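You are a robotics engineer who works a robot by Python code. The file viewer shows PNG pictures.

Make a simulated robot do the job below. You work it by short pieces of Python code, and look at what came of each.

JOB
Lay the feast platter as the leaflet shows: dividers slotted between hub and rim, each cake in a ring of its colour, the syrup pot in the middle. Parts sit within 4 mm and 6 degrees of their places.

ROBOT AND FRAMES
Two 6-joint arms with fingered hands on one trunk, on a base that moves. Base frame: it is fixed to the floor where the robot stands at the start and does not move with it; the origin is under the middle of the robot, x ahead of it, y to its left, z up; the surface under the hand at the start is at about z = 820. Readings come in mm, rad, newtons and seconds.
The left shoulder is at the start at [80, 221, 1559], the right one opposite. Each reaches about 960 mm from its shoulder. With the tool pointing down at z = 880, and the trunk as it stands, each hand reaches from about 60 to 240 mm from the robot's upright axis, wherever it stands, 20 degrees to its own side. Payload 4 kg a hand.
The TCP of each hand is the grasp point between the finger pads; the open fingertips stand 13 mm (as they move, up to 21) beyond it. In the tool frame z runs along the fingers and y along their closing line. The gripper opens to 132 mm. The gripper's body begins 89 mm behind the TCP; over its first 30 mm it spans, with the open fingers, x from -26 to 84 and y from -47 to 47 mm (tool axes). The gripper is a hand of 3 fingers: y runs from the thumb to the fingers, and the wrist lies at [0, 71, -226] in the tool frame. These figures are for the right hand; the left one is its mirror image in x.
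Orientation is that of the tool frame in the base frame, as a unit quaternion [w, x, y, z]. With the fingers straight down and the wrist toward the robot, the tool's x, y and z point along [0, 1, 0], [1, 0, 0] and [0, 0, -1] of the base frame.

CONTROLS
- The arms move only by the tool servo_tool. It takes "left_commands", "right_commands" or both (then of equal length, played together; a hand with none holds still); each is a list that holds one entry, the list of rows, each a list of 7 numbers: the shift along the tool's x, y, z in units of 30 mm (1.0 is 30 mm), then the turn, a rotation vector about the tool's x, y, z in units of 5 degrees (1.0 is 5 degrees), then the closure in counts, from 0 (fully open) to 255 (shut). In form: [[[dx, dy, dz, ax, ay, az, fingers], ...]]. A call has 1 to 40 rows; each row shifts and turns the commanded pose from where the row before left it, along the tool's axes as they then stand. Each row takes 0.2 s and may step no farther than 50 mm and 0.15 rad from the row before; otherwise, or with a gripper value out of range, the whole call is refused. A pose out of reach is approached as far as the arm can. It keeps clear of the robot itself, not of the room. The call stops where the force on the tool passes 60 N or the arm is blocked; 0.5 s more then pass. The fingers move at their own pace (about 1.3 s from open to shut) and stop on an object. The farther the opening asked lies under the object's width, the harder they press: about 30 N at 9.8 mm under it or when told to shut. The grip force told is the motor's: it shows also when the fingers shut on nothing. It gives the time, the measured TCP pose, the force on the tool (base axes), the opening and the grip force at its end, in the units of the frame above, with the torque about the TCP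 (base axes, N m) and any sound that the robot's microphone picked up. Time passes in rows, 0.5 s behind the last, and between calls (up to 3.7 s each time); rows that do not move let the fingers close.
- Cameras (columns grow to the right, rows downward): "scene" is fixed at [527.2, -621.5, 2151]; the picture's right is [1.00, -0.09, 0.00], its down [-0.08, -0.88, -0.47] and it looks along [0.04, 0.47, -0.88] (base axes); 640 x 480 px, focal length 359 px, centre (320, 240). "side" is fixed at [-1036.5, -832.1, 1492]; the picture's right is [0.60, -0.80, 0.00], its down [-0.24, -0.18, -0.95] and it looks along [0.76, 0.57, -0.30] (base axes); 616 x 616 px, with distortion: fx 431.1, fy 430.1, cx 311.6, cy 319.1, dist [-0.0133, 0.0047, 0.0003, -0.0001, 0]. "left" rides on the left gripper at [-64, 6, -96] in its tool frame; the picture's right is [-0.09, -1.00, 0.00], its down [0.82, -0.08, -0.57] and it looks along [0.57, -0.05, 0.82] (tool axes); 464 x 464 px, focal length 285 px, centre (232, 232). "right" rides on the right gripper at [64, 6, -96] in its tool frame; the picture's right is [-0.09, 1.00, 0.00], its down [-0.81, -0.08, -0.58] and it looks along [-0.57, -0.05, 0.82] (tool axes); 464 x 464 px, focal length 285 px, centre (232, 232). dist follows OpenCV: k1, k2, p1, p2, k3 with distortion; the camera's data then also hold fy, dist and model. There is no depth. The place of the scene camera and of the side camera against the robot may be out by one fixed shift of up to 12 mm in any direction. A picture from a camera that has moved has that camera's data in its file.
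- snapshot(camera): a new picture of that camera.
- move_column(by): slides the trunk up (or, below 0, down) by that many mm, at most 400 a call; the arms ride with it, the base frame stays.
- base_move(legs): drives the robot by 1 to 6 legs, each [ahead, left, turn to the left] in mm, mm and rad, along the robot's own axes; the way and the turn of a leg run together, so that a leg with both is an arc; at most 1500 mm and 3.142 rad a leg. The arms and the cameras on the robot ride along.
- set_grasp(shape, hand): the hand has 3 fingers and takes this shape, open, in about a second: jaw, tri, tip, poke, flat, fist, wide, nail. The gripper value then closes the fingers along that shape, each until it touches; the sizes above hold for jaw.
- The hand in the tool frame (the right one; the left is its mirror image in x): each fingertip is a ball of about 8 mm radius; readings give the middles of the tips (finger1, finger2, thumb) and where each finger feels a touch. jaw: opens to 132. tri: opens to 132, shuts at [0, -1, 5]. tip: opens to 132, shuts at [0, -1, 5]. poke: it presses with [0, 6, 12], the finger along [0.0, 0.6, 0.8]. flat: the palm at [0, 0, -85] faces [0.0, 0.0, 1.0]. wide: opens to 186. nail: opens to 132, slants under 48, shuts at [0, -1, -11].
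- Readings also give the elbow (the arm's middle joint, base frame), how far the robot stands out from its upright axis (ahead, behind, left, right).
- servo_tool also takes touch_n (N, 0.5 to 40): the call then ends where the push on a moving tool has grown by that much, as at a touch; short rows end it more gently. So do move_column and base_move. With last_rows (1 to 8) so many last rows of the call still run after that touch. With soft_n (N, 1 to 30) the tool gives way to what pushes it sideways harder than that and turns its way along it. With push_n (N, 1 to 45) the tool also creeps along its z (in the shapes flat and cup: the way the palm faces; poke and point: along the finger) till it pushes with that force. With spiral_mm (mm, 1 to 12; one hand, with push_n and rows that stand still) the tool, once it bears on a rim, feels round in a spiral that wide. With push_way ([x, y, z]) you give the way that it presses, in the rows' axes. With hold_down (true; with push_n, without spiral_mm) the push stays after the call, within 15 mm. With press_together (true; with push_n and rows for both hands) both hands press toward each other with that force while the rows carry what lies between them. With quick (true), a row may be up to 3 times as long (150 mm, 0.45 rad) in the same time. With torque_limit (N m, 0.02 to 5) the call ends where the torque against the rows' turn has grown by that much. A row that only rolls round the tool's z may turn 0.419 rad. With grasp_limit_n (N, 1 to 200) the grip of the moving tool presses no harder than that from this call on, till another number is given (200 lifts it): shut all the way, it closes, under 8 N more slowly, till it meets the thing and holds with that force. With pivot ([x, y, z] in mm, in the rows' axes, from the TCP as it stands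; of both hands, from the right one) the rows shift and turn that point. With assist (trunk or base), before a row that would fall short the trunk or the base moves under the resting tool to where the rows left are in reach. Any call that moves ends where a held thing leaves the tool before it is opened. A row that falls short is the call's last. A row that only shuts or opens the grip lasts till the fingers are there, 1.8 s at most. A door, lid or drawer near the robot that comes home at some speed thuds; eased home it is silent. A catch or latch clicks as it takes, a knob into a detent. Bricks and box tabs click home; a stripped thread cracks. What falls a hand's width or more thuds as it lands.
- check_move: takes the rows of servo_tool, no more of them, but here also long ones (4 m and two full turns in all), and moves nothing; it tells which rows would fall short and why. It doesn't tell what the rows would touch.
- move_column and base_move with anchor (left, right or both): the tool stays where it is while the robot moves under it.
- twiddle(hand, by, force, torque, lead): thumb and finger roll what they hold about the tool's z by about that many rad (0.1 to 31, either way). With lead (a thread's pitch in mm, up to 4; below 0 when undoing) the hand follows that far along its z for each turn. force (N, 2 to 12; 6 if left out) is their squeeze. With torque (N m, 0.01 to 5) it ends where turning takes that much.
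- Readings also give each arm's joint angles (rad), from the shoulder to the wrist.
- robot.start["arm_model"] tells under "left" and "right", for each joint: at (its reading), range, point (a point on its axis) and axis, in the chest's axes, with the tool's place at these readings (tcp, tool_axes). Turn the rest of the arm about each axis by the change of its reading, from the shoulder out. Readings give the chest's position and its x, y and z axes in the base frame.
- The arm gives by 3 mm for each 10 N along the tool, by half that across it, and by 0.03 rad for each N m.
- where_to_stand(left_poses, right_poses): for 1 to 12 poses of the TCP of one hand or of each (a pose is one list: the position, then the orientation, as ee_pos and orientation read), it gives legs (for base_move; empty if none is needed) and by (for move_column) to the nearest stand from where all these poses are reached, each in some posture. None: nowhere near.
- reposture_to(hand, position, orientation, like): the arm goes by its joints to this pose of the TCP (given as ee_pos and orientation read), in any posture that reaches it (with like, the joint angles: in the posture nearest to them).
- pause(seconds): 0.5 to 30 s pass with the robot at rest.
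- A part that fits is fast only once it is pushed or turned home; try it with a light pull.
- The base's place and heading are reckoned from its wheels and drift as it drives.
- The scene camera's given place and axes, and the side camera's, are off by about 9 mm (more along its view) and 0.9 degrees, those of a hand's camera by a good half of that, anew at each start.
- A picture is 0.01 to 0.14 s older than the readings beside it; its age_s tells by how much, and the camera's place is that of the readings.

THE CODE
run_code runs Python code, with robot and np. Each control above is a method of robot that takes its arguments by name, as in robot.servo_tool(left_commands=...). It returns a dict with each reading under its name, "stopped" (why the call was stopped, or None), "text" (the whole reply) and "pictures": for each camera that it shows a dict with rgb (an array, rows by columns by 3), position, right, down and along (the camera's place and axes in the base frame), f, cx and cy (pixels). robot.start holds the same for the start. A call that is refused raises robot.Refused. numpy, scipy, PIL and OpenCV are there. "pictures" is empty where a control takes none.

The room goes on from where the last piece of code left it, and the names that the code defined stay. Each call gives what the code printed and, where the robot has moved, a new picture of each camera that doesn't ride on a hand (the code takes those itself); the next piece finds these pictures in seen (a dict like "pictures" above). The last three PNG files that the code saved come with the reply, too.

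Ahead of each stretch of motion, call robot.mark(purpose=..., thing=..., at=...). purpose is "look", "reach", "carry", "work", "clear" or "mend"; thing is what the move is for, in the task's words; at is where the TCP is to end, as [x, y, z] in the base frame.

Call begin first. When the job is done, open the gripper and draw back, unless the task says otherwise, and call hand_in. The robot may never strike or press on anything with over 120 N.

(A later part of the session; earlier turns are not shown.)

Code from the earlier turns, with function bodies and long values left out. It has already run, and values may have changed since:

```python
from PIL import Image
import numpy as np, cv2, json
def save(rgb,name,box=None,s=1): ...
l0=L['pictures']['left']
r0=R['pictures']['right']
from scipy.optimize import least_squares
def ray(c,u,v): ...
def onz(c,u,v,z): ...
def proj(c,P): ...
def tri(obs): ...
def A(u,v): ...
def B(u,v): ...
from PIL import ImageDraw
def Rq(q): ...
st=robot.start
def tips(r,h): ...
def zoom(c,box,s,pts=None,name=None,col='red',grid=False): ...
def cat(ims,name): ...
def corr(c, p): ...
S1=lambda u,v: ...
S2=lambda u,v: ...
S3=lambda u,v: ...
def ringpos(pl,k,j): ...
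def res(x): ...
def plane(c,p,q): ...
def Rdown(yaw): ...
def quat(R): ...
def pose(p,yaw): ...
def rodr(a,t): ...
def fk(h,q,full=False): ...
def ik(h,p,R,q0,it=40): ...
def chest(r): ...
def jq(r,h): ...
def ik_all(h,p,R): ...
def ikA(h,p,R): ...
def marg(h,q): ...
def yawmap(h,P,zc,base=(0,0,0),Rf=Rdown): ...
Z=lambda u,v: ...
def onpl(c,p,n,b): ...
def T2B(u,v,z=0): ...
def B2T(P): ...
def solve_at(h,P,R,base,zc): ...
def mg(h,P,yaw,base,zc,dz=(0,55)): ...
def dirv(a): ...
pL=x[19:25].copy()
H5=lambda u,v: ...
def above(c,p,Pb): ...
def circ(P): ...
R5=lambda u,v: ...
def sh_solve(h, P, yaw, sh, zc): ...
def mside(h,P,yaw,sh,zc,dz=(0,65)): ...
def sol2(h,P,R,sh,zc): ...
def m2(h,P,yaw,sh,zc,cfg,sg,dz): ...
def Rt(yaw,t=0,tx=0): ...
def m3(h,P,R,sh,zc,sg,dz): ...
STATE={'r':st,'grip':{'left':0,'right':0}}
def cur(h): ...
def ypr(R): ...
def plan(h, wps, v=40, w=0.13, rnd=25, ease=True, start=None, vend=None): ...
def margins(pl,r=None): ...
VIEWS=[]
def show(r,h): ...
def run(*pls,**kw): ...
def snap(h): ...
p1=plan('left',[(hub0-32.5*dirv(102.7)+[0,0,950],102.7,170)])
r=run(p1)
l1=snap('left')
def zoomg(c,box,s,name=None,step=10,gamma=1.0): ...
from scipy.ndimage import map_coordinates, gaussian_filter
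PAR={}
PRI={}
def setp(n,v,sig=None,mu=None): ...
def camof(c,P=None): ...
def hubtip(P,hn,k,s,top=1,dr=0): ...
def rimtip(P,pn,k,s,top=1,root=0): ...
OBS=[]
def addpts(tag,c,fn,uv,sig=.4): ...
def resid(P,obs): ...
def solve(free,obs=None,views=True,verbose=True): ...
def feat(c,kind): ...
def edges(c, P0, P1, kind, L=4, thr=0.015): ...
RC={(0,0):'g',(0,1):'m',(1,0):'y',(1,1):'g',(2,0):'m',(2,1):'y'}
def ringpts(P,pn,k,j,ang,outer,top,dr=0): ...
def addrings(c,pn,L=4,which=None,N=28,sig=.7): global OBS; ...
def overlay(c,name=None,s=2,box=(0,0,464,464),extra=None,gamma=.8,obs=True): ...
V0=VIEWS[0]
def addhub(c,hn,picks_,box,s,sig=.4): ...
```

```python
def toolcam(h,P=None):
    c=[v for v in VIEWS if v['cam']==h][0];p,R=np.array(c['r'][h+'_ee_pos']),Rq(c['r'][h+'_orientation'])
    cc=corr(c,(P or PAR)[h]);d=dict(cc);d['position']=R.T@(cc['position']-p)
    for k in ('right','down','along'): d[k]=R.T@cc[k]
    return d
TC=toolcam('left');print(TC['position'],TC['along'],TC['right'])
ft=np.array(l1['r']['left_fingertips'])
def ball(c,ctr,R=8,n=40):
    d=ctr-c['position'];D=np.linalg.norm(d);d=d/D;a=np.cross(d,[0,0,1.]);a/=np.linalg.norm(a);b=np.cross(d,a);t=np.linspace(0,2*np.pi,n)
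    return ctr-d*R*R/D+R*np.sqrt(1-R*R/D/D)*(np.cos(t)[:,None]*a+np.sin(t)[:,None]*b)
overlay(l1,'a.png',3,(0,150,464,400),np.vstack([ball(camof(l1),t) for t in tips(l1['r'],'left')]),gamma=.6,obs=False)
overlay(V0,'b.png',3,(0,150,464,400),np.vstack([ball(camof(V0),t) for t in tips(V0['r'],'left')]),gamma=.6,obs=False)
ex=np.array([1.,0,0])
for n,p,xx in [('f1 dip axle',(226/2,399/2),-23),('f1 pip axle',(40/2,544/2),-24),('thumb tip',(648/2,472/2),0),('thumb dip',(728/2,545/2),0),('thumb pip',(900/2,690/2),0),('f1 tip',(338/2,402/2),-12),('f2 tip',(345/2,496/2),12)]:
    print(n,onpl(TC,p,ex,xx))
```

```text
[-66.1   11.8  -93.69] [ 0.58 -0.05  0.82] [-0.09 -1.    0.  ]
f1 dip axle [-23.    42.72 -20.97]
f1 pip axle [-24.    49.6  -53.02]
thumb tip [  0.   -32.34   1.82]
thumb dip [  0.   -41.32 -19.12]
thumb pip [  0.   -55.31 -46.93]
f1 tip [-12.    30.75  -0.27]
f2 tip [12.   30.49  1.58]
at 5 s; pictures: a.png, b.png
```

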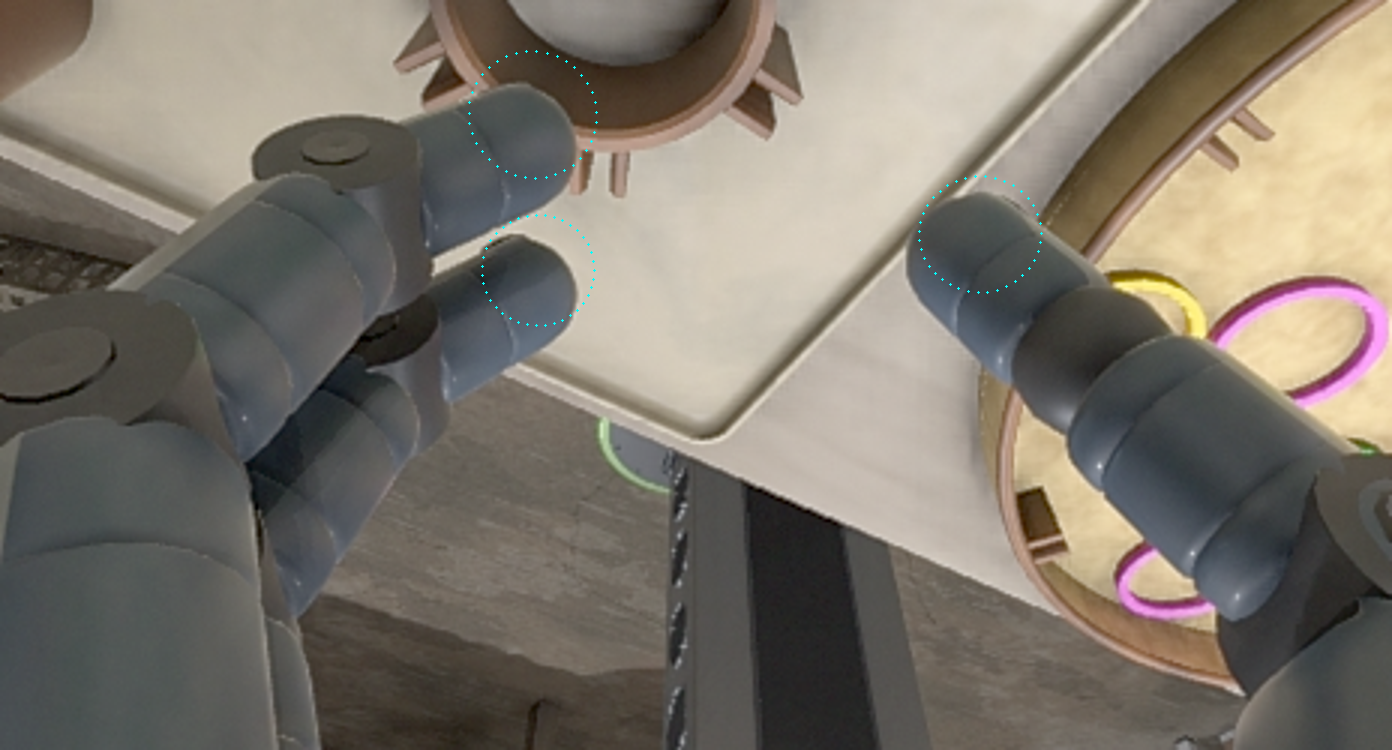

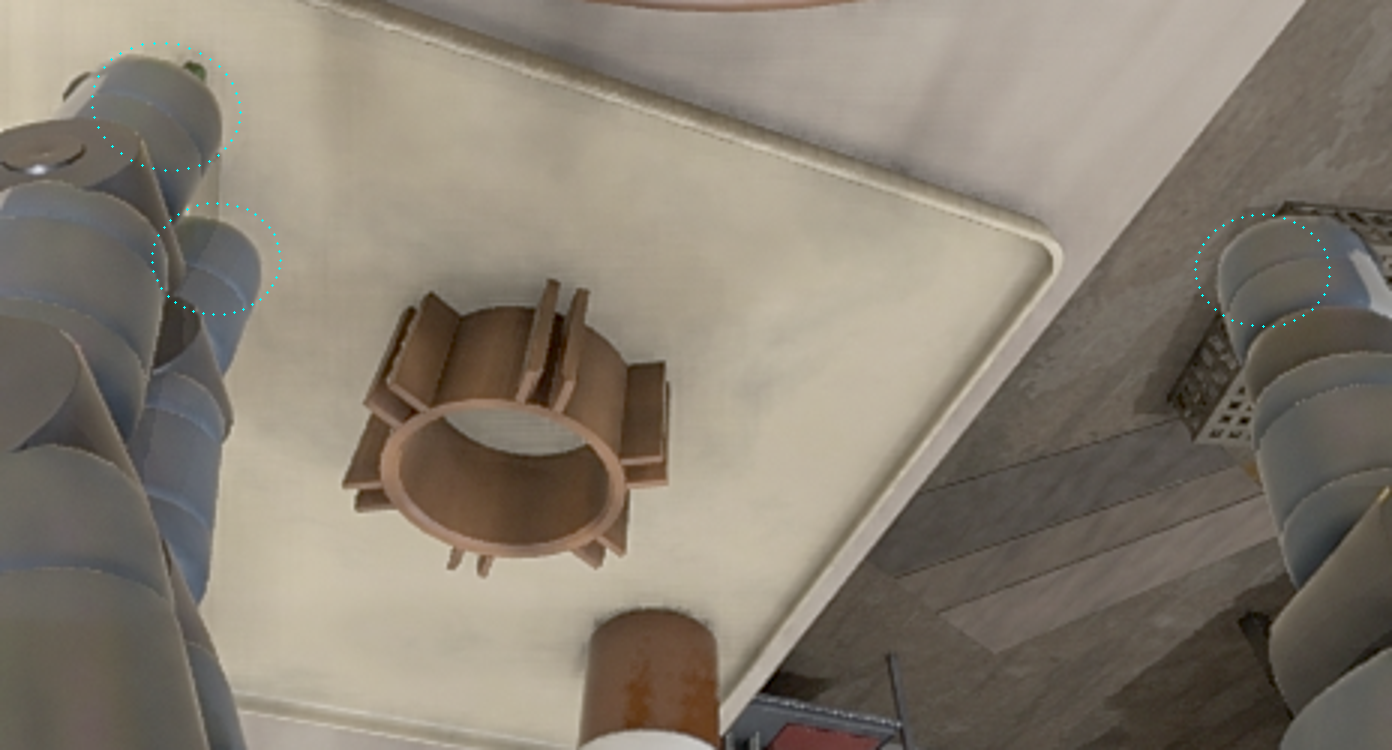

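```python
p,R=cur('left');tgt=T2B(252,160);th=np.radians(-14.6)
ok=True
for t in np.linspace(0,1,6):
    q,D=solve_at('left',p,R,(tgt[0]*t,tgt[1]*t,th*t),1558);print(t,None if q is None else (q.round(2),round(marg('left',q),2)));ok&=q is not None and marg('left',q)>.1
d=tgt[:2]-np.array(STATE['r']['robot x, y, heading'][:2]);c_,s_=np.cos(-th/2),np.sin(-th/2)
leg=np.array([[c_,-s_],[s_,c_]])@d/np.sinc(th/2/np.pi);print(leg,tgt)
if ok:
    robot.mark(purpose='reach',thing='hub',at=[float(v) for v in p])
    r=robot.base_move(legs=[[float(leg[0]),float(leg[1]),float(th)]],anchor='left');STATE['r']=r;print(r['text'])
    l2=snap('left');save(l2['rgb'],'l.png',None,2)
```

```text
0.0 (array([ 0.32,  0.68,  0.65,  0.7 , -1.45,  1.35]), np.float64(0.56))
0.2 (array([ 0.39,  0.4 ,  1.13,  0.69, -1.61,  1.46]), np.float64(0.4))
0.4 (array([ 0.46,  0.19,  1.42,  0.69, -1.69,  1.5 ]), np.float64(0.32))
0.6000000000000001 (array([ 0.54,  0.01,  1.65,  0.7 , -1.74,  1.5 ]), np.float64(0.26))
0.8 (array([ 0.64, -0.17,  1.83,  0.69, -1.78,  1.47]), np.float64(0.23))
1.0 (array([ 0.76, -0.34,  1.97,  0.68, -1.8 ,  1.39]), np.float64(0.21))
[269.2  124.08] [284.82  89.33   0.  ]
time_s: 11.0
left_ee_pos: [658.2, 338.3, 951.4]
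left_orientation: [0.002, -0.106, 0.994, 0.001]
left_wrist_force: [0.0, -0.7, -0.8]
left_ft_torque: [0.04, 0.02, -0.02]
left_opening: 44.8
left_grasp_force: 0.1
left_shape: jaw
left_fingertips: [[-12.2, 30.4, 5.1], [12.8, 30.2, 5.3], [0.0, -30.9, 3.9]]
left_joint angles: [0.77, -0.34, 0.0, 1.977, 0.686, -1.806, 1.379]
left_elbow: [338.1, 239.3, 1191.9]
right_ee_pos: [554.1, -631.2, 941.2]
right_orientation: [-0.001, 0.793, 0.609, 0.0]
right_wrist_force: [0.2, 1.3, -0.5]
right_ft_torque: [0.0, 0.01, -0.02]
right_opening: 131.9
right_grasp_force: 0.1
right_shape: jaw
right_fingertips: [[12.2, 73.9, 5.1], [-11.6, 74.4, 4.8], [0.4, -75.7, 4.2]]
right_joint angles: [0.752, 0.747, 0.0, 0.51, -0.466, -1.782, -0.728]
right_elbow: [456.5, -382.0, 1310.4]
trunk travel left (down, up): [-812.0, 28.0]
robot x, y, heading: [280.2, 91.7, -0.262]
stands out: [585.0, 290.0, 464.0, 684.0]
chest position: [288.6, 89.6, 1558.7]
chest axes: [[0.9666, -0.2563, -0.0021], [0.2563, 0.9666, 0.0009], [0.0018, -0.0014, 1.0]]
at 11 s; pictures: scene, side, l.png
```

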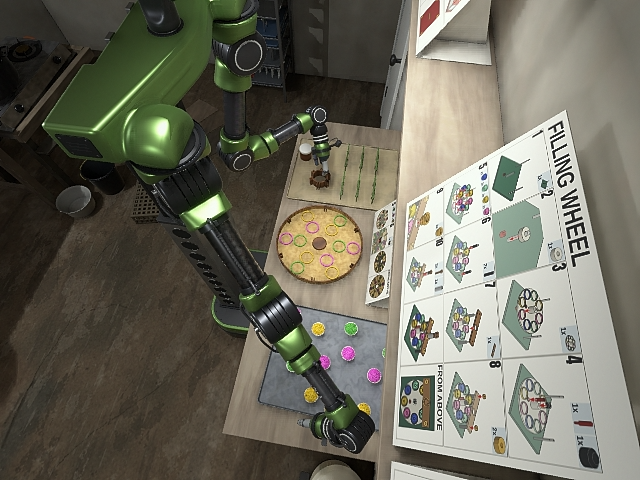

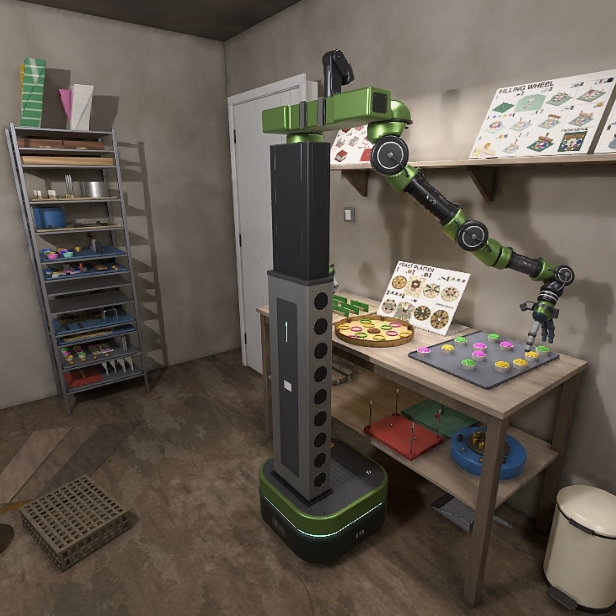

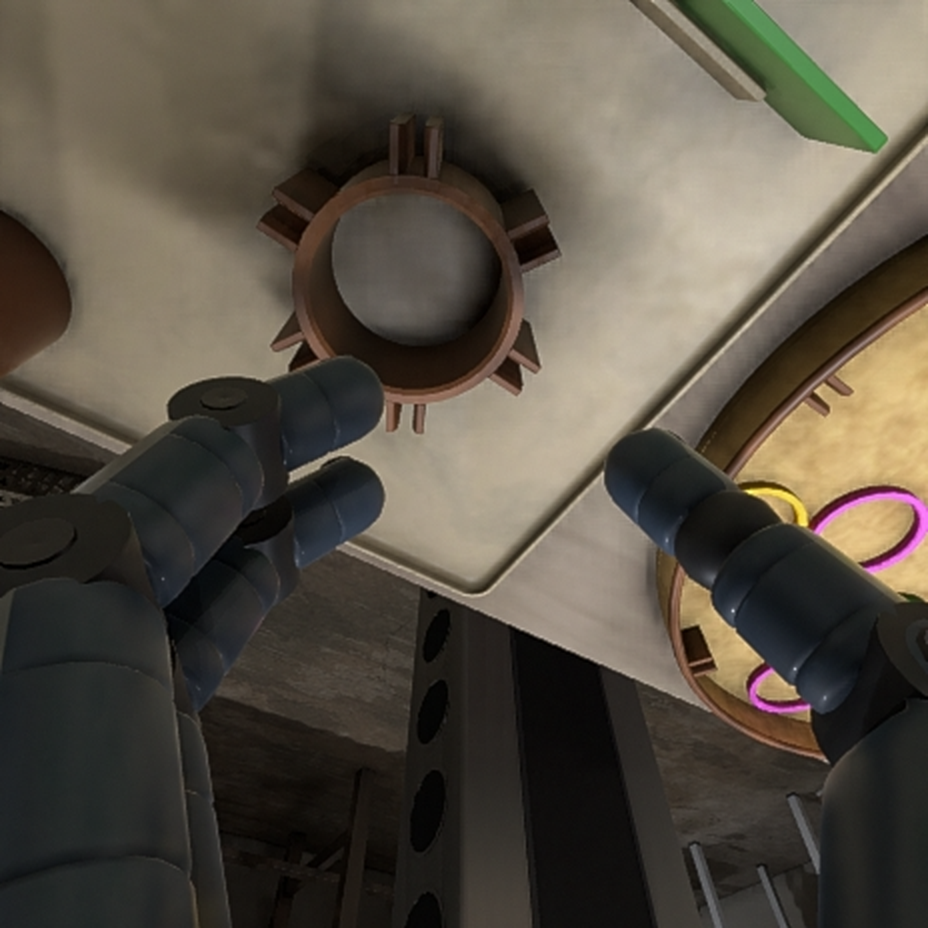

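```python
LINKS=[]
def solve(free,obs=None,views=True,verbose=True):
    obs=OBS if obs is None else obs
    free=list(free)+(sorted({'v%d'%o[1]['id'] for o in obs}) if views else [])
    ix=np.cumsum([0]+[len(PAR[n]) for n in free])
    def unpack(x):
        P=dict(PAR)
        for i,n in enumerate(free): P[n]=x[ix[i]:ix[i+1]]
        return P
    def f(x):
        P=unpack(x);r=np.concatenate(resid(P,obs));r=np.sign(r)*np.sqrt(4*np.log1p(r*r/4))
        return np.concatenate([r]+[(P[n]-PRI[n][0])/PRI[n][1] for n in free]+[np.atleast_1d(l(P)) for l in LINKS])
    s=least_squares(f,np.concatenate([PAR[n] for n in free]),x_scale=np.concatenate([PRI[n][1] for n in free]),max_nfev=20,ftol=1e-5)
    P=unpack(s.x);C=np.linalg.inv(s.jac.T@s.jac);sd_=np.sqrt(np.diag(C))
    for i,n in enumerate(free):
        PAR[n]=P[n].copy()
        if verbose and not (n[0]=='v' and n[1].isdigit()): print(n,np.round(P[n],4).tolist(),'+-',np.round(sd_[ix[i]:ix[i+1]],4).tolist())
    if verbose: print([(o[0],o[1]['id'],len(r),round(float(np.sqrt(np.median(r**2)))*o[5],2)) for o,r in zip(obs,resid(PAR,obs))])
def track(c0,c1,uv,win=15,init=None):
    g=lambda c:cv2.cvtColor(c['rgb'],cv2.COLOR_RGB2GRAY)
    p0=(np.array(uv)-.5).astype(np.float32);p1=p0.copy() if init is None else (np.array(init)-.5).astype(np.float32)
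    p1,ok,e=cv2.calcOpticalFlowPyrLK(g(c0),g(c1),p0,p1,winSize=(win,win),maxLevel=2,flags=cv2.OPTFLOW_USE_INITIAL_FLOW);return p1+.5
setp('hub1',PAR['hub0'],[20,20,20,.1]);setp('plat1',PAR['plat0'],[20,20,20,.1])
def rel(a,b): c,s=np.cos(a[3]),np.sin(a[3]);d=b-a;return np.array([c*d[0]+s*d[1],-s*d[0]+c*d[1],d[2],d[3]])
LINKS.append(lambda P:np.r_[(rel(P['plat0'],P['hub0'])-rel(P['plat1'],P['hub1']))/[.1,.1,.1,.001],(P['plat0'][2]-P['plat1'][2])/.2])
ks=[(0,1),(0,-1),(1,-1),(1,1),(2,-1),(3,-1),(3,1),(4,-1),(4,1),(5,-1),(5,1)]
uv=track(l1,l2,OBS[0][3][:11],11,OBS[0][3][:11]+[3,1]);print(uv-OBS[0][3][:11])
addpts('hub',l2,lambda P,ks=ks:np.array([hubtip(P,'hub1',*k) for k in ks]),uv)
ALL=['left','hub0','hub1','hubdim','plat0','plat1','ringdim']
solve(ALL,verbose=False);addrings(l2,'plat1',3,[(2,1),(2,0),(3,1)]);solve(ALL)
cc=camof(l2);zt=PAR['hub1'][2]+PAR['hubdim'][2]
cc1=camof(l1);H6=lambda u,v:(115+u/6,45+v/6)
print('outer',circ([onz(cc1,*H6(*p),zt) for p in [(163,570),(862,610),(520,240),(540,932),(250,345),(800,400),(780,830),(235,785)]]))
print('inner',circ([onz(cc1,*H6(*p),zt) for p in [(202,570),(826,610),(520,280),(540,905),(290,365),(760,410),(750,805),(260,755)]]))
```

```text
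[[ 4.22  2.92]
 [ 3.55  3.18]
 [ 4.55  2.06]
 [ 4.69  2.54]
 [ 4.02  1.5 ]
 [ 3.25 -3.3 ]
 [ 3.11  1.41]
 [ 2.76  1.26]
 [ 2.79  1.5 ]
 [ 2.75  1.82]
 [ 2.51  2.12]]
left [-0.0046, -0.0044, 0.0013, -6.4485, -3.0797, 0.9302] +- [0.0013, 0.0046, 0.0063, 1.2459, 2.0588, 2.9935]
hub0 [650.7635, 364.2264, 830.174, 0.2229] +- [0.9121, 0.8867, 3.566, 0.0077]
hub1 [653.0351, 362.9029, 830.1611, 0.2164] +- [0.9758, 0.9572, 3.5707, 0.0077]
hubdim [47.9879, 5.2325, 39.7482, 36.5] +- [0.4529, 0.0728, 0.5834, 2.0]
plat0 [616.6017, 42.1656, 834.7104, -0.2536] +- [2.0148, 2.4385, 3.5252, 0.0076]
plat1 [616.833, 41.0628, 834.7014, -0.2599] +- [2.101, 2.504, 3.5297, 0.0077]
ringdim [82.4484, 141.6932, 23.2377, 27.8649, 3.1692] +- [0.7821, 1.3218, 0.2264, 0.2686, 0.2146]
[('hub', 2, 26, 0.24), ('hub', 0, 28, 0.18), ('rings', 0, 88, 0.27), ('rings', 2, 70, 0.3), ('hub', 3, 22, 0.23), ('rings', 3, 72, 0.24)]
outer (array([650.74, 364.23]), np.float64(36.12879756464311))
inner (array([651.11, 364.24]), np.float64(32.26493782643773))
at 11 s; pictures: none, as the robot has not moved
```

```python
hb=PAR['hub1'];yw=np.degrees(hb[3])+90
g=np.r_[hb[:2],862.5]-32.5*dirv(yw)
pl=plan('left',[(g+[0,0,30],yw,195),(g,yw,200)],v=25);margins(pl)
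robot.mark(purpose='reach',thing='hub',at=g.tolist())
r=run(pl);print(g,r['left_fingertips'])
l3=snap('left');zoomg(l3,(0,0,464,464),2.4,'l.png',gamma=.7)
```

```text
rows 5 margins [0.24, 0.3, 0.36, 0.41, 0.43] max joint step 0.08
t 12.6 stopped: None | pos [662.1 334.1 873.6] ypr [102.28  -1.12  -0.8 ] F [-1.8, 2.7, 26.6] open 30.0 grip 0.1 chest z 1559.6 {'left_touch': [[-12.8, 11.5, 6.5], None, None]}
[660.01 331.16 862.5 ] [[-11.7, 14.0, -0.6], [12.3, 21.9, 4.9], [0.3, -24.1, 3.8]]
at 13 s; pictures: scene, side, l.png
```

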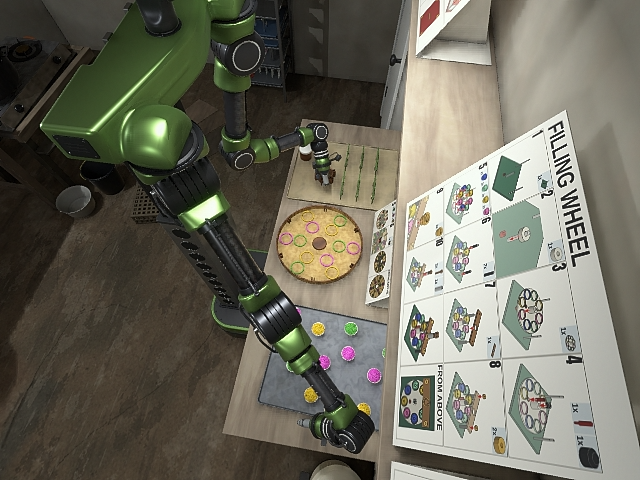

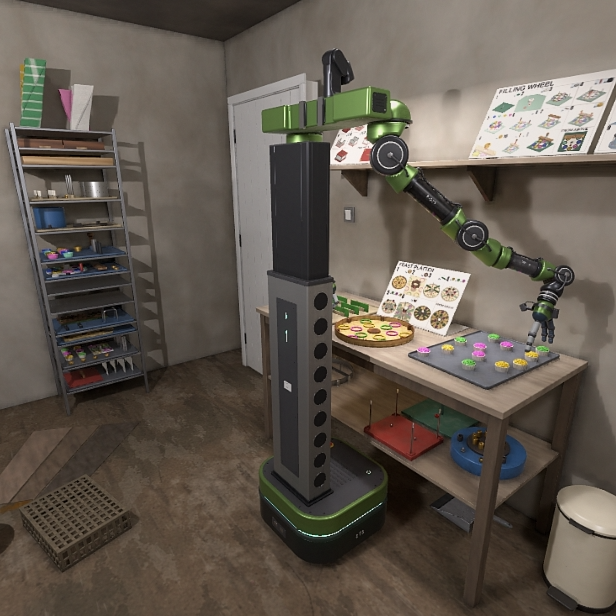

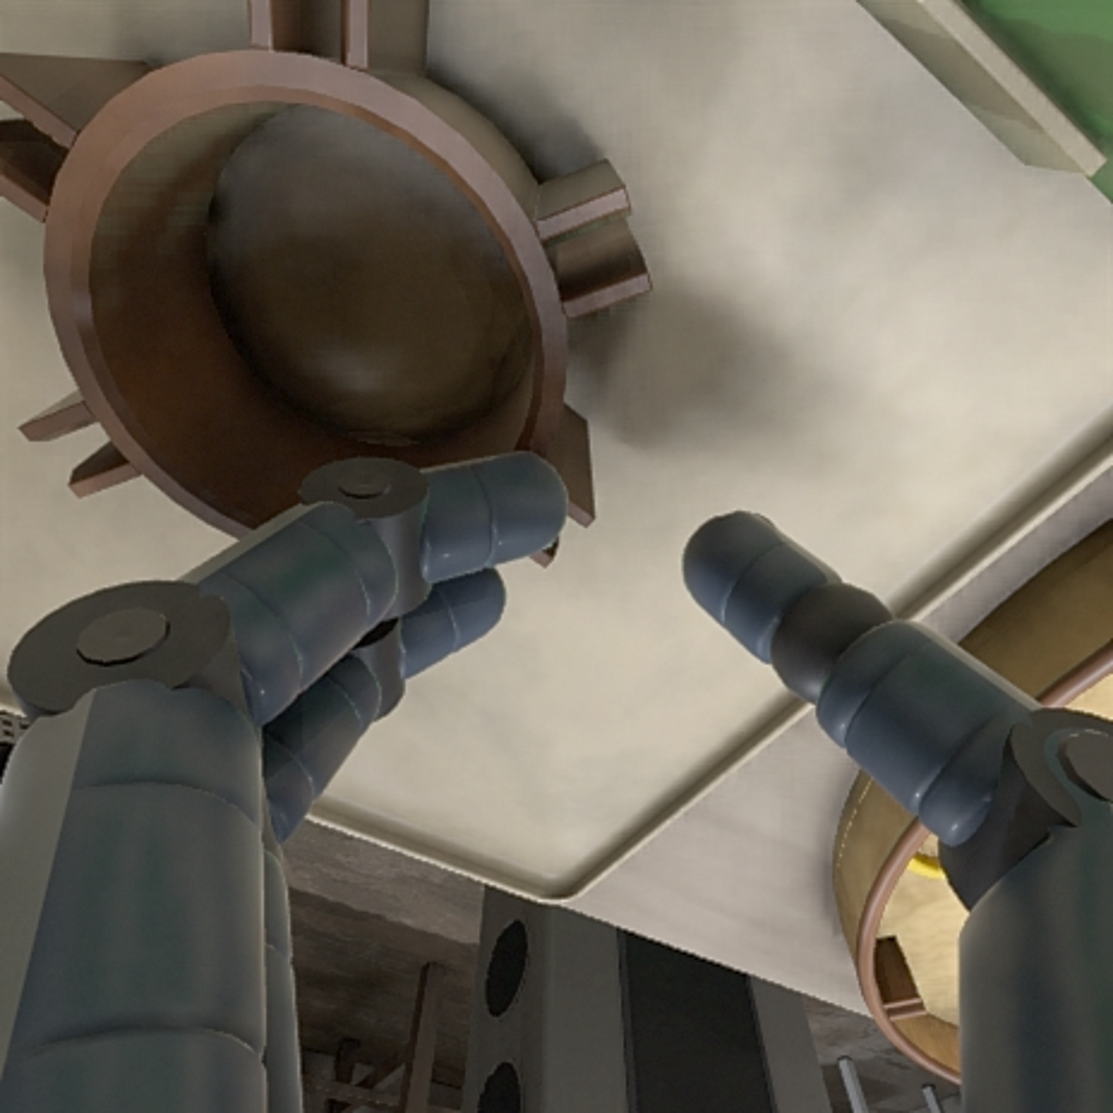

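```python
print(r['text'])
setp('hub2',PAR['hub1'],[40,40,10,.5])
addhub(l3,'hub2',{(5,1):(628,200),(5,-1):(650,282),(4,1):(590,520),(4,-1):(549,560),(2,-1):(25,433),(2,1):(73,490)},(0,0),2.4)
solve(['hub2'],OBS[-1:],views=False)
cc=camof(l3)
print('outer',circ([onz(cc,u/2.4,v/2.4,zt) for u,v in [(45,250),(290,50),(566,350),(130,465),(500,170),(100,108)]]))
print('tips',tips(r,'left'),'touch',np.array(r['left_ee_pos'])+Rq(r['left_orientation'])@r['left_touch'][0])
print('board corner',onz(cc,555/2.4,899/2.4,833),onz(camof(l2),474/2,595/2,833))
hm=np.array([hubtip(PAR,'hub1',k,s) for k in range(6) for s in (1,-1)])
overlay(l3,'a.png',2.4,extra=hm)
```

```text
time_s: 12.6
left_ee_pos: [662.1, 334.1, 873.6]
left_orientation: [0.009, -0.107, 0.994, 0.008]
left_wrist_force: [-1.8, 2.7, 26.6]
left_ft_torque: [0.38, -0.25, 0.04]
left_opening: 30.0
left_grasp_force: 0.1
left_shape: jaw
left_fingertips: [[-11.7, 14.0, -0.6], [12.3, 21.9, 4.9], [0.3, -24.1, 3.8]]
left_touch: [[-12.8, 11.5, 6.5], -, -]
left_joint angles: [0.737, -0.309, 0.0, 1.717, 0.665, -1.593, 1.253]
left_elbow: [346.9, 249.9, 1190.5]
right_ee_pos: [553.9, -631.5, 940.1]
right_orientation: [-0.001, 0.793, 0.61, 0.0]
right_wrist_force: [0.3, -0.4, 1.0]
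right_ft_torque: [-0.01, 0.02, 0.0]
right_opening: 131.9
right_grasp_force: 0.0
right_shape: jaw
right_fingertips: [[12.2, 73.9, 5.1], [-11.6, 74.4, 4.8], [0.4, -75.7, 4.2]]
right_joint angles: [0.75, 0.75, 0.0, 0.503, -0.464, -1.78, -0.723]
right_elbow: [455.1, -381.6, 1310.8]
left joints allow a turn about the tool's z of: [0.873, -0.873]
trunk travel left (down, up): [-812.0, 28.0]
robot x, y, heading: [280.0, 91.8, -0.261]
stands out: [584.0, 290.0, 456.0, 685.0]
chest position: [284.9, 88.9, 1559.6]
chest axes: [[0.9666, -0.2562, -0.0004], [0.2562, 0.9666, 0.0022], [-0.0002, -0.0022, 1.0]]
hub2 [680.4301, 382.8238, 831.3573, 0.1211] +- [0.0771, 0.0616, 0.1526, 0.0013]
[('hub', 4, 12, 0.14)]
outer (array([679.91, 383.22]), np.float64(36.74464885831191))
tips [[670.54 350.25 874.63]
 [645.5  352.97 868.77]
 [667.   310.56 869.46]] touch [672.26 348.17 867.51]
board corner [492.71 289.06 833.  ] [492.86 289.07 833.  ]
at 13 s; pictures: a.png
```

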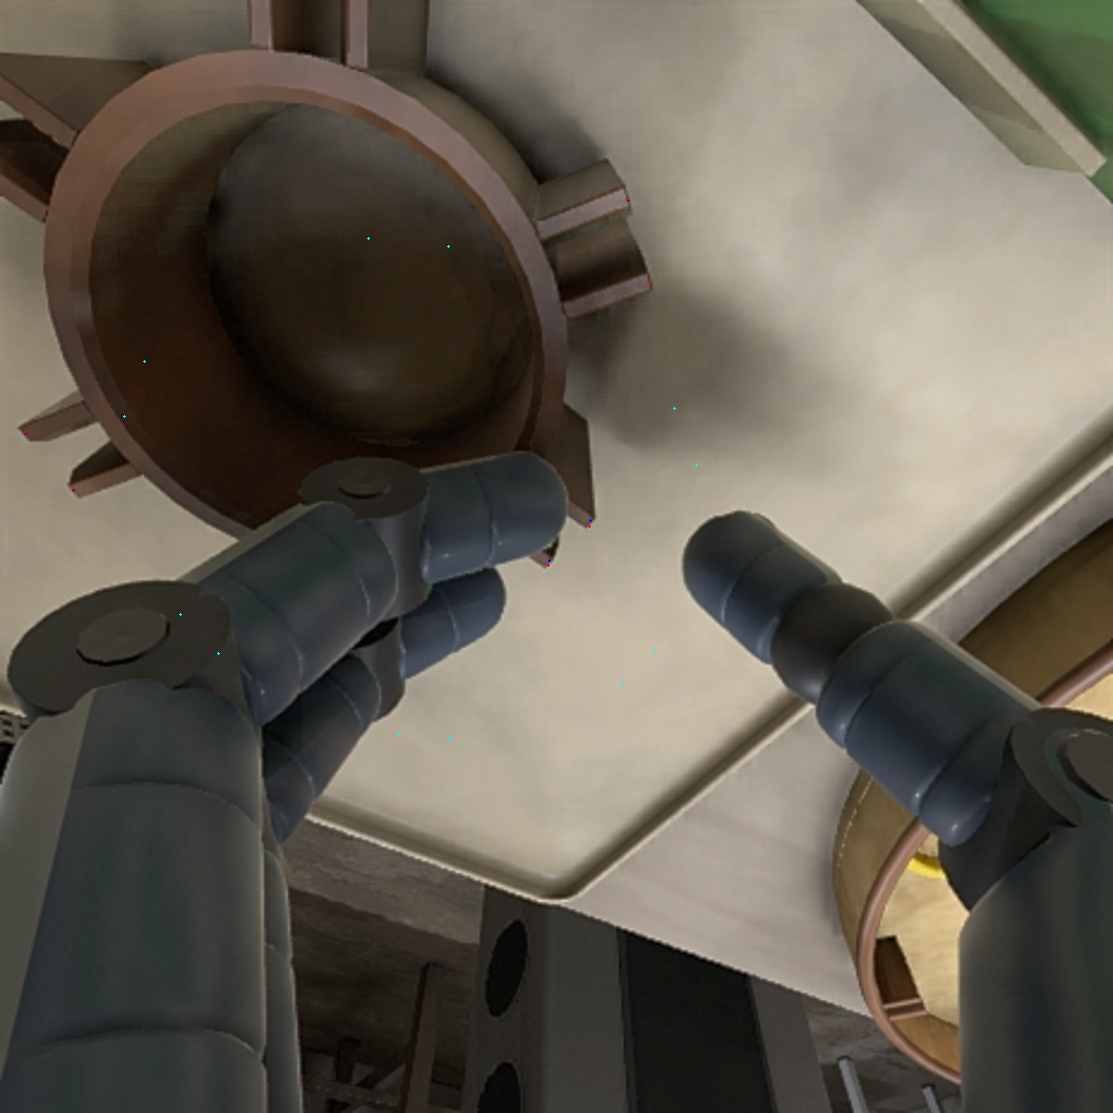

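```python
print(np.array(pl['rows']));print([p for p,R in pl['poses']])
l4=snap('left')
for c in VIEWS:
    h=c['cam'];p,R=np.array(c['r'][h+'_ee_pos']),Rq(c['r'][h+'_orientation'])
    print(c['id'],h,c['age_s'],R.T@(c['position']-p),np.round(R.T@c['along'],4).tolist(),np.round(R.T@c['right'],4).tolist(),c['position'])
cat([zoomg(seen['scene'],(160,60,360,260),4)],'a.png')
zoomg(l4,(0,0,464,464),2,'l.png',gamma=.7)
```

```text
[[ -0.    -0.06   0.44   0.     0.01  -0.01 176.  ]
 [ -0.    -0.1    0.8    0.01   0.02  -0.02 186.  ]
 [ -0.    -0.08   0.8    0.01   0.02  -0.01 195.  ]
 [ -0.    -0.01   0.64   0.     0.    -0.   199.  ]
 [  0.     0.     0.28   0.     0.     0.   200.  ]]
[array([658.61, 336.7 , 938.23]), array([659.34, 333.8 , 914.27]), array([659.93, 331.5 , 890.26]), array([660.01, 331.16, 870.95]), array([660.01, 331.16, 862.5 ])]
0 left 0.042 [-64.66   5.06 -96.2 ] [0.5727, -0.054, 0.818] [-0.094, -0.9956, 0.0001] [ 605.6  155.8 1038.4]
1 right 0.029 [ 62.74   5.94 -96.2 ] [-0.5722, -0.0563, 0.8182] [-0.0928, 0.9957, 0.0036] [ 452.7 -567.4 1037.5]
2 left 0.029 [-61.94   7.43 -96.05] [0.572, -0.0552, 0.8183] [-0.093, -0.9956, -0.0021] [ 714.3  357.2 1046.9]
3 left 0.044 [-62.02   5.99 -96.53] [0.5719, -0.0533, 0.8186] [-0.0941, -0.9955, 0.0009] [ 717.2  357.  1048.2]
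4 left 0.05 [-63.57   5.5  -94.9 ] [0.5706, -0.0538, 0.8195] [-0.0925, -0.9957, -0.001] [721.5 351.3 969.8]
5 left 0.05 [-63.57   5.5  -94.9 ] [0.5706, -0.0538, 0.8195] [-0.0925, -0.9957, -0.001] [721.5 351.3 969.8]
at 13 s; pictures: a.png, l.png
```

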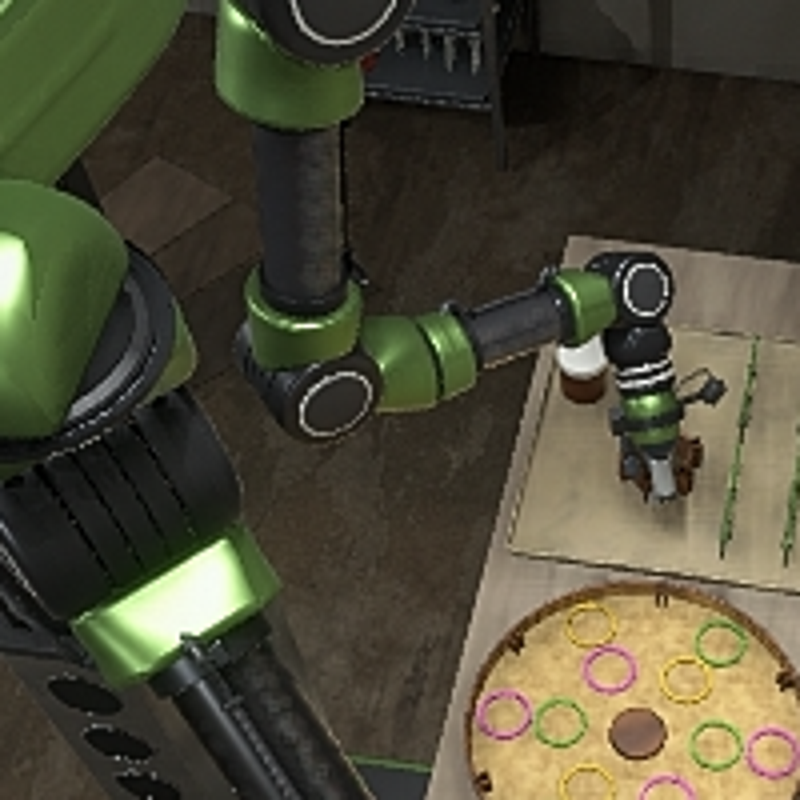

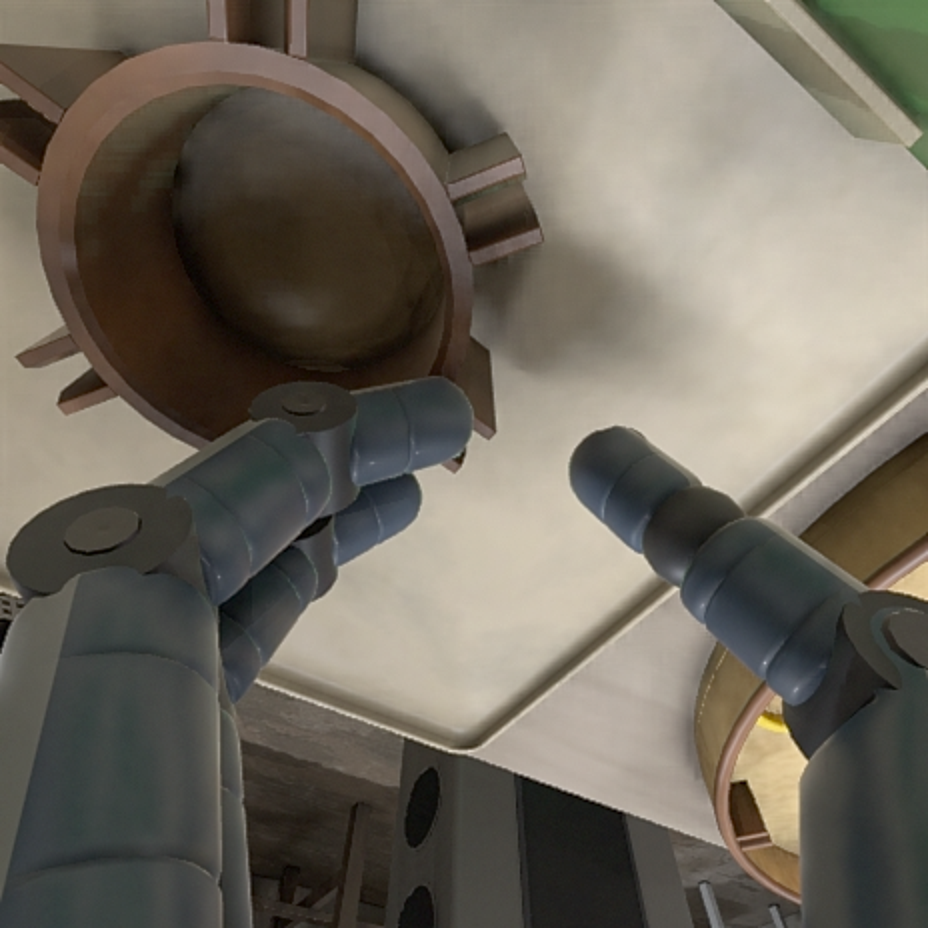

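```python
CAMOFF={'left':np.array([-64.,6,-96]),'right':np.array([64.,6,-96])}
hb=PAR['hub2'];yw2=np.degrees(hb[3])+90
g2=np.r_[hb[:2],863]-32.5*dirv(yw2)
pl=plan('left',[(np.r_[g[:2],896],yw,200),(np.r_[g2[:2],896],yw2,200)],v=12,rnd=8,start=(g,Rt(yw)));margins(pl)
robot.mark(purpose='mend',thing='hub',at=[*g2[:2].tolist(),896])
r=run(pl);print(g2,r['left_fingertips'])
l5=snap('left');zoomg(l5,(0,0,464,464),2.4,'l.png',gamma=.7)
def camtcp(c):
    R=Rq(c['r'][c['cam']+'_orientation']);return c['position']-R@CAMOFF[c['cam']]
print(camtcp(l5))
```

```text
rows 7 margins [0.42, 0.39, 0.37, 0.33, 0.3, 0.28, 0.27] max joint step 0.04
t 15.1 stopped: None | pos [684.2 350.8 895.9] ypr [97.   -0.24 -0.1 ] F [0.1, 0.7, -0.4] open 29.7 grip 0.1 chest z 1558.9 {}
[684.36 350.56 863.  ] [[-11.3, 22.8, 4.8], [11.4, 22.6, 6.3], [0.3, -24.1, 3.8]]
[682.68 350.57 895.83]
at 15 s; pictures: scene, side, l.png
```

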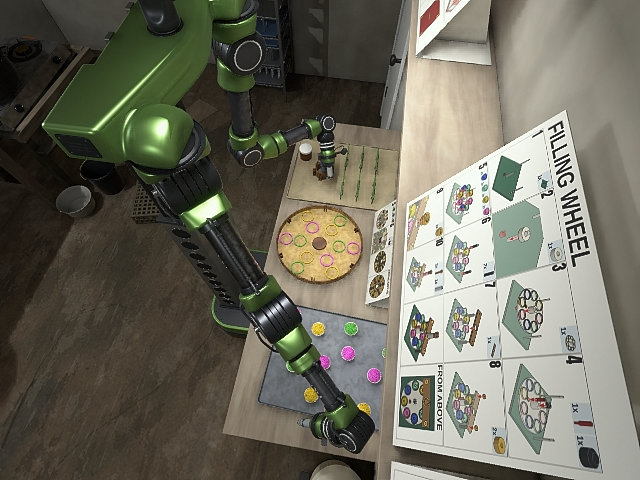

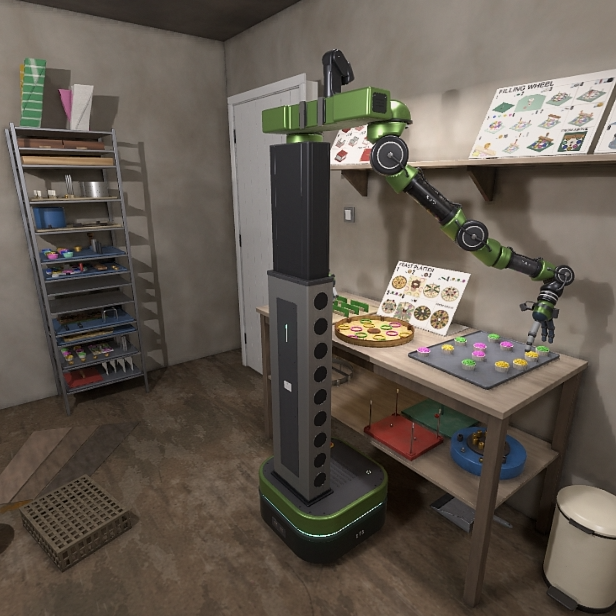

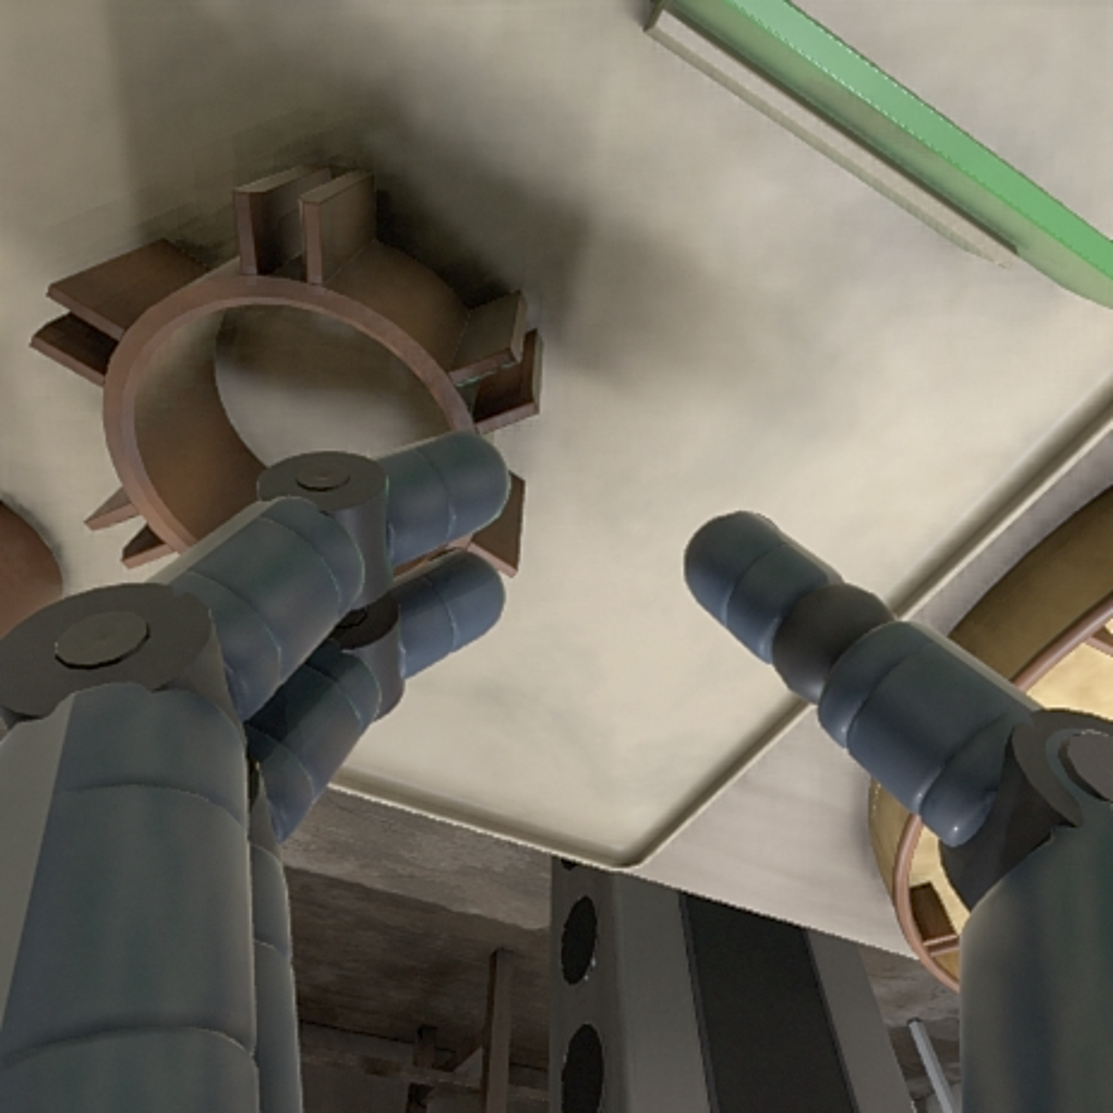

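```python
setp('hub3',PAR['hub2'],[40,40,10,.5])
addhub(l5,'hub3',{(0,1):(241,193),(0,-1):(309,202),(0,1,0):(318,168),(0,-1,0):(364,173),(1,-1):(49,293),(1,1):(31,344),(2,-1):(88,525),(2,1):(125,563),(5,1):(515,358),(5,-1):(537,410),(4,1):(513,572)},(0,0),2.4)
solve(['hub3'],OBS[-1:],views=False)
print('board corner',onz(camof(l5),630/2.4,865/2.4,833))
overlay(l5,'a.png',2.4,extra=np.array([hubtip(PAR,'hub2',k,s) for k in range(6) for s in (1,-1)]))
zoomg(seen['scene'],(280,130,390,220),9,'b.png')
```

```text
hub3 [673.3532, 407.4773, 831.5001, 0.0692] +- [0.0997, 0.116, 0.2327, 0.0017]
[('hub', 6, 22, 0.55)]
board corner [492.84 287.1  833.  ]
at 15 s; pictures: a.png, b.png
```

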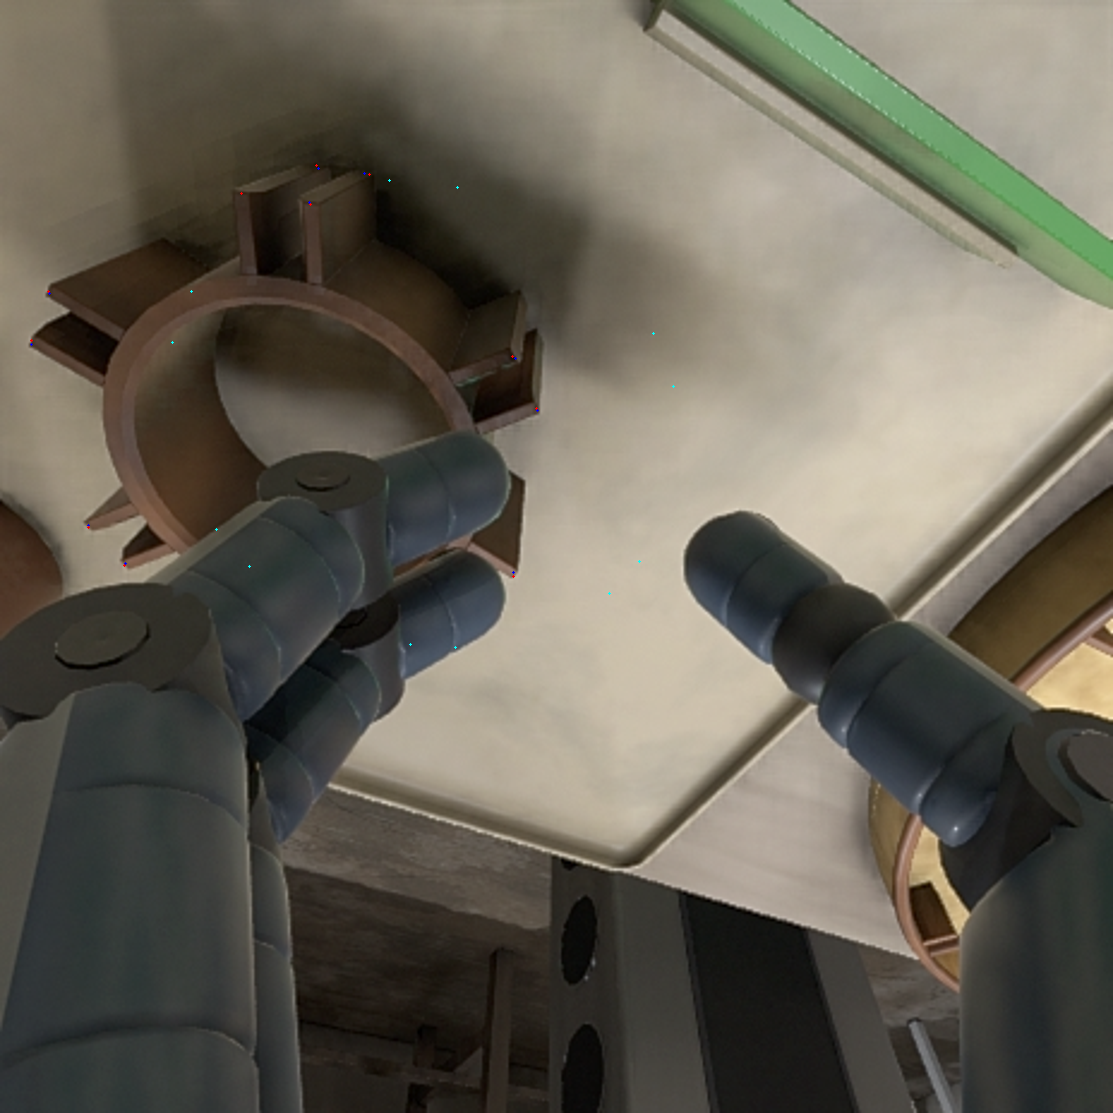

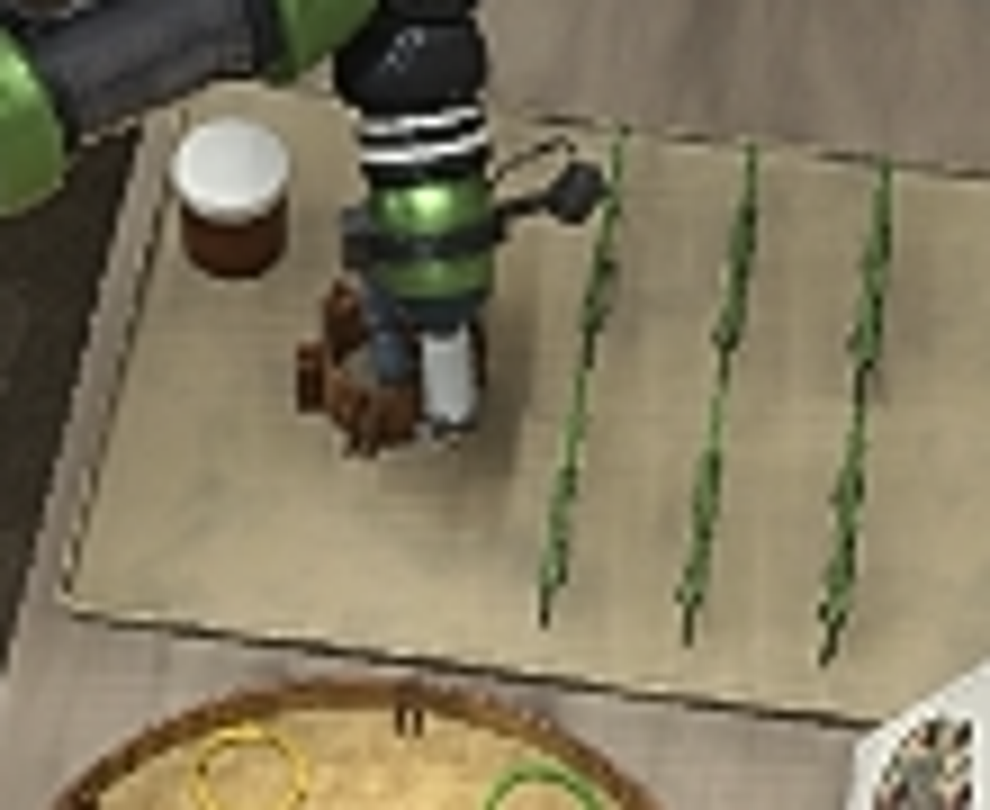

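```python
hb=PAR['hub3'];yw3=np.degrees(hb[3])+90
g3=np.r_[hb[:2],863.5]-32.5*dirv(yw3)
pl=plan('left',[(np.r_[g3[:2],894],yw3,200),(g3,yw3,200)],v=5,rnd=6,ease=False,start=(np.r_[g2[:2],896],Rt(yw2)));margins(pl)
robot.mark(purpose='reach',thing='hub',at=g3.tolist())
r=run(pl,touch_n=3);print(g3,r['left_fingertips'])
l6=snap('left');print(camtcp(l6))
overlay(l6,'l.png',2.4,extra=np.array([hubtip(PAR,'hub3',k,s) for k in range(6) for s in (1,-1)]))
```

```text
rows 11 margins [0.26, 0.24, 0.23, 0.21, 0.2, 0.21, 0.22, 0.23, 0.24, 0.25, 0.27] max joint step 0.02
t 17.8 stopped: None | pos [676.6 374.9 863.8] ypr [94.01 -0.35 -0.22] F [-1.0, 0.5, -0.7] open 29.7 grip 0.0 chest z 1558.9 {}
[675.6  375.06 863.5 ] [[-11.3, 22.8, 4.8], [11.4, 22.6, 6.3], [0.3, -24.1, 3.8]]
[675.64 375.34 862.59]
at 18 s; pictures: scene, side, l.png
```

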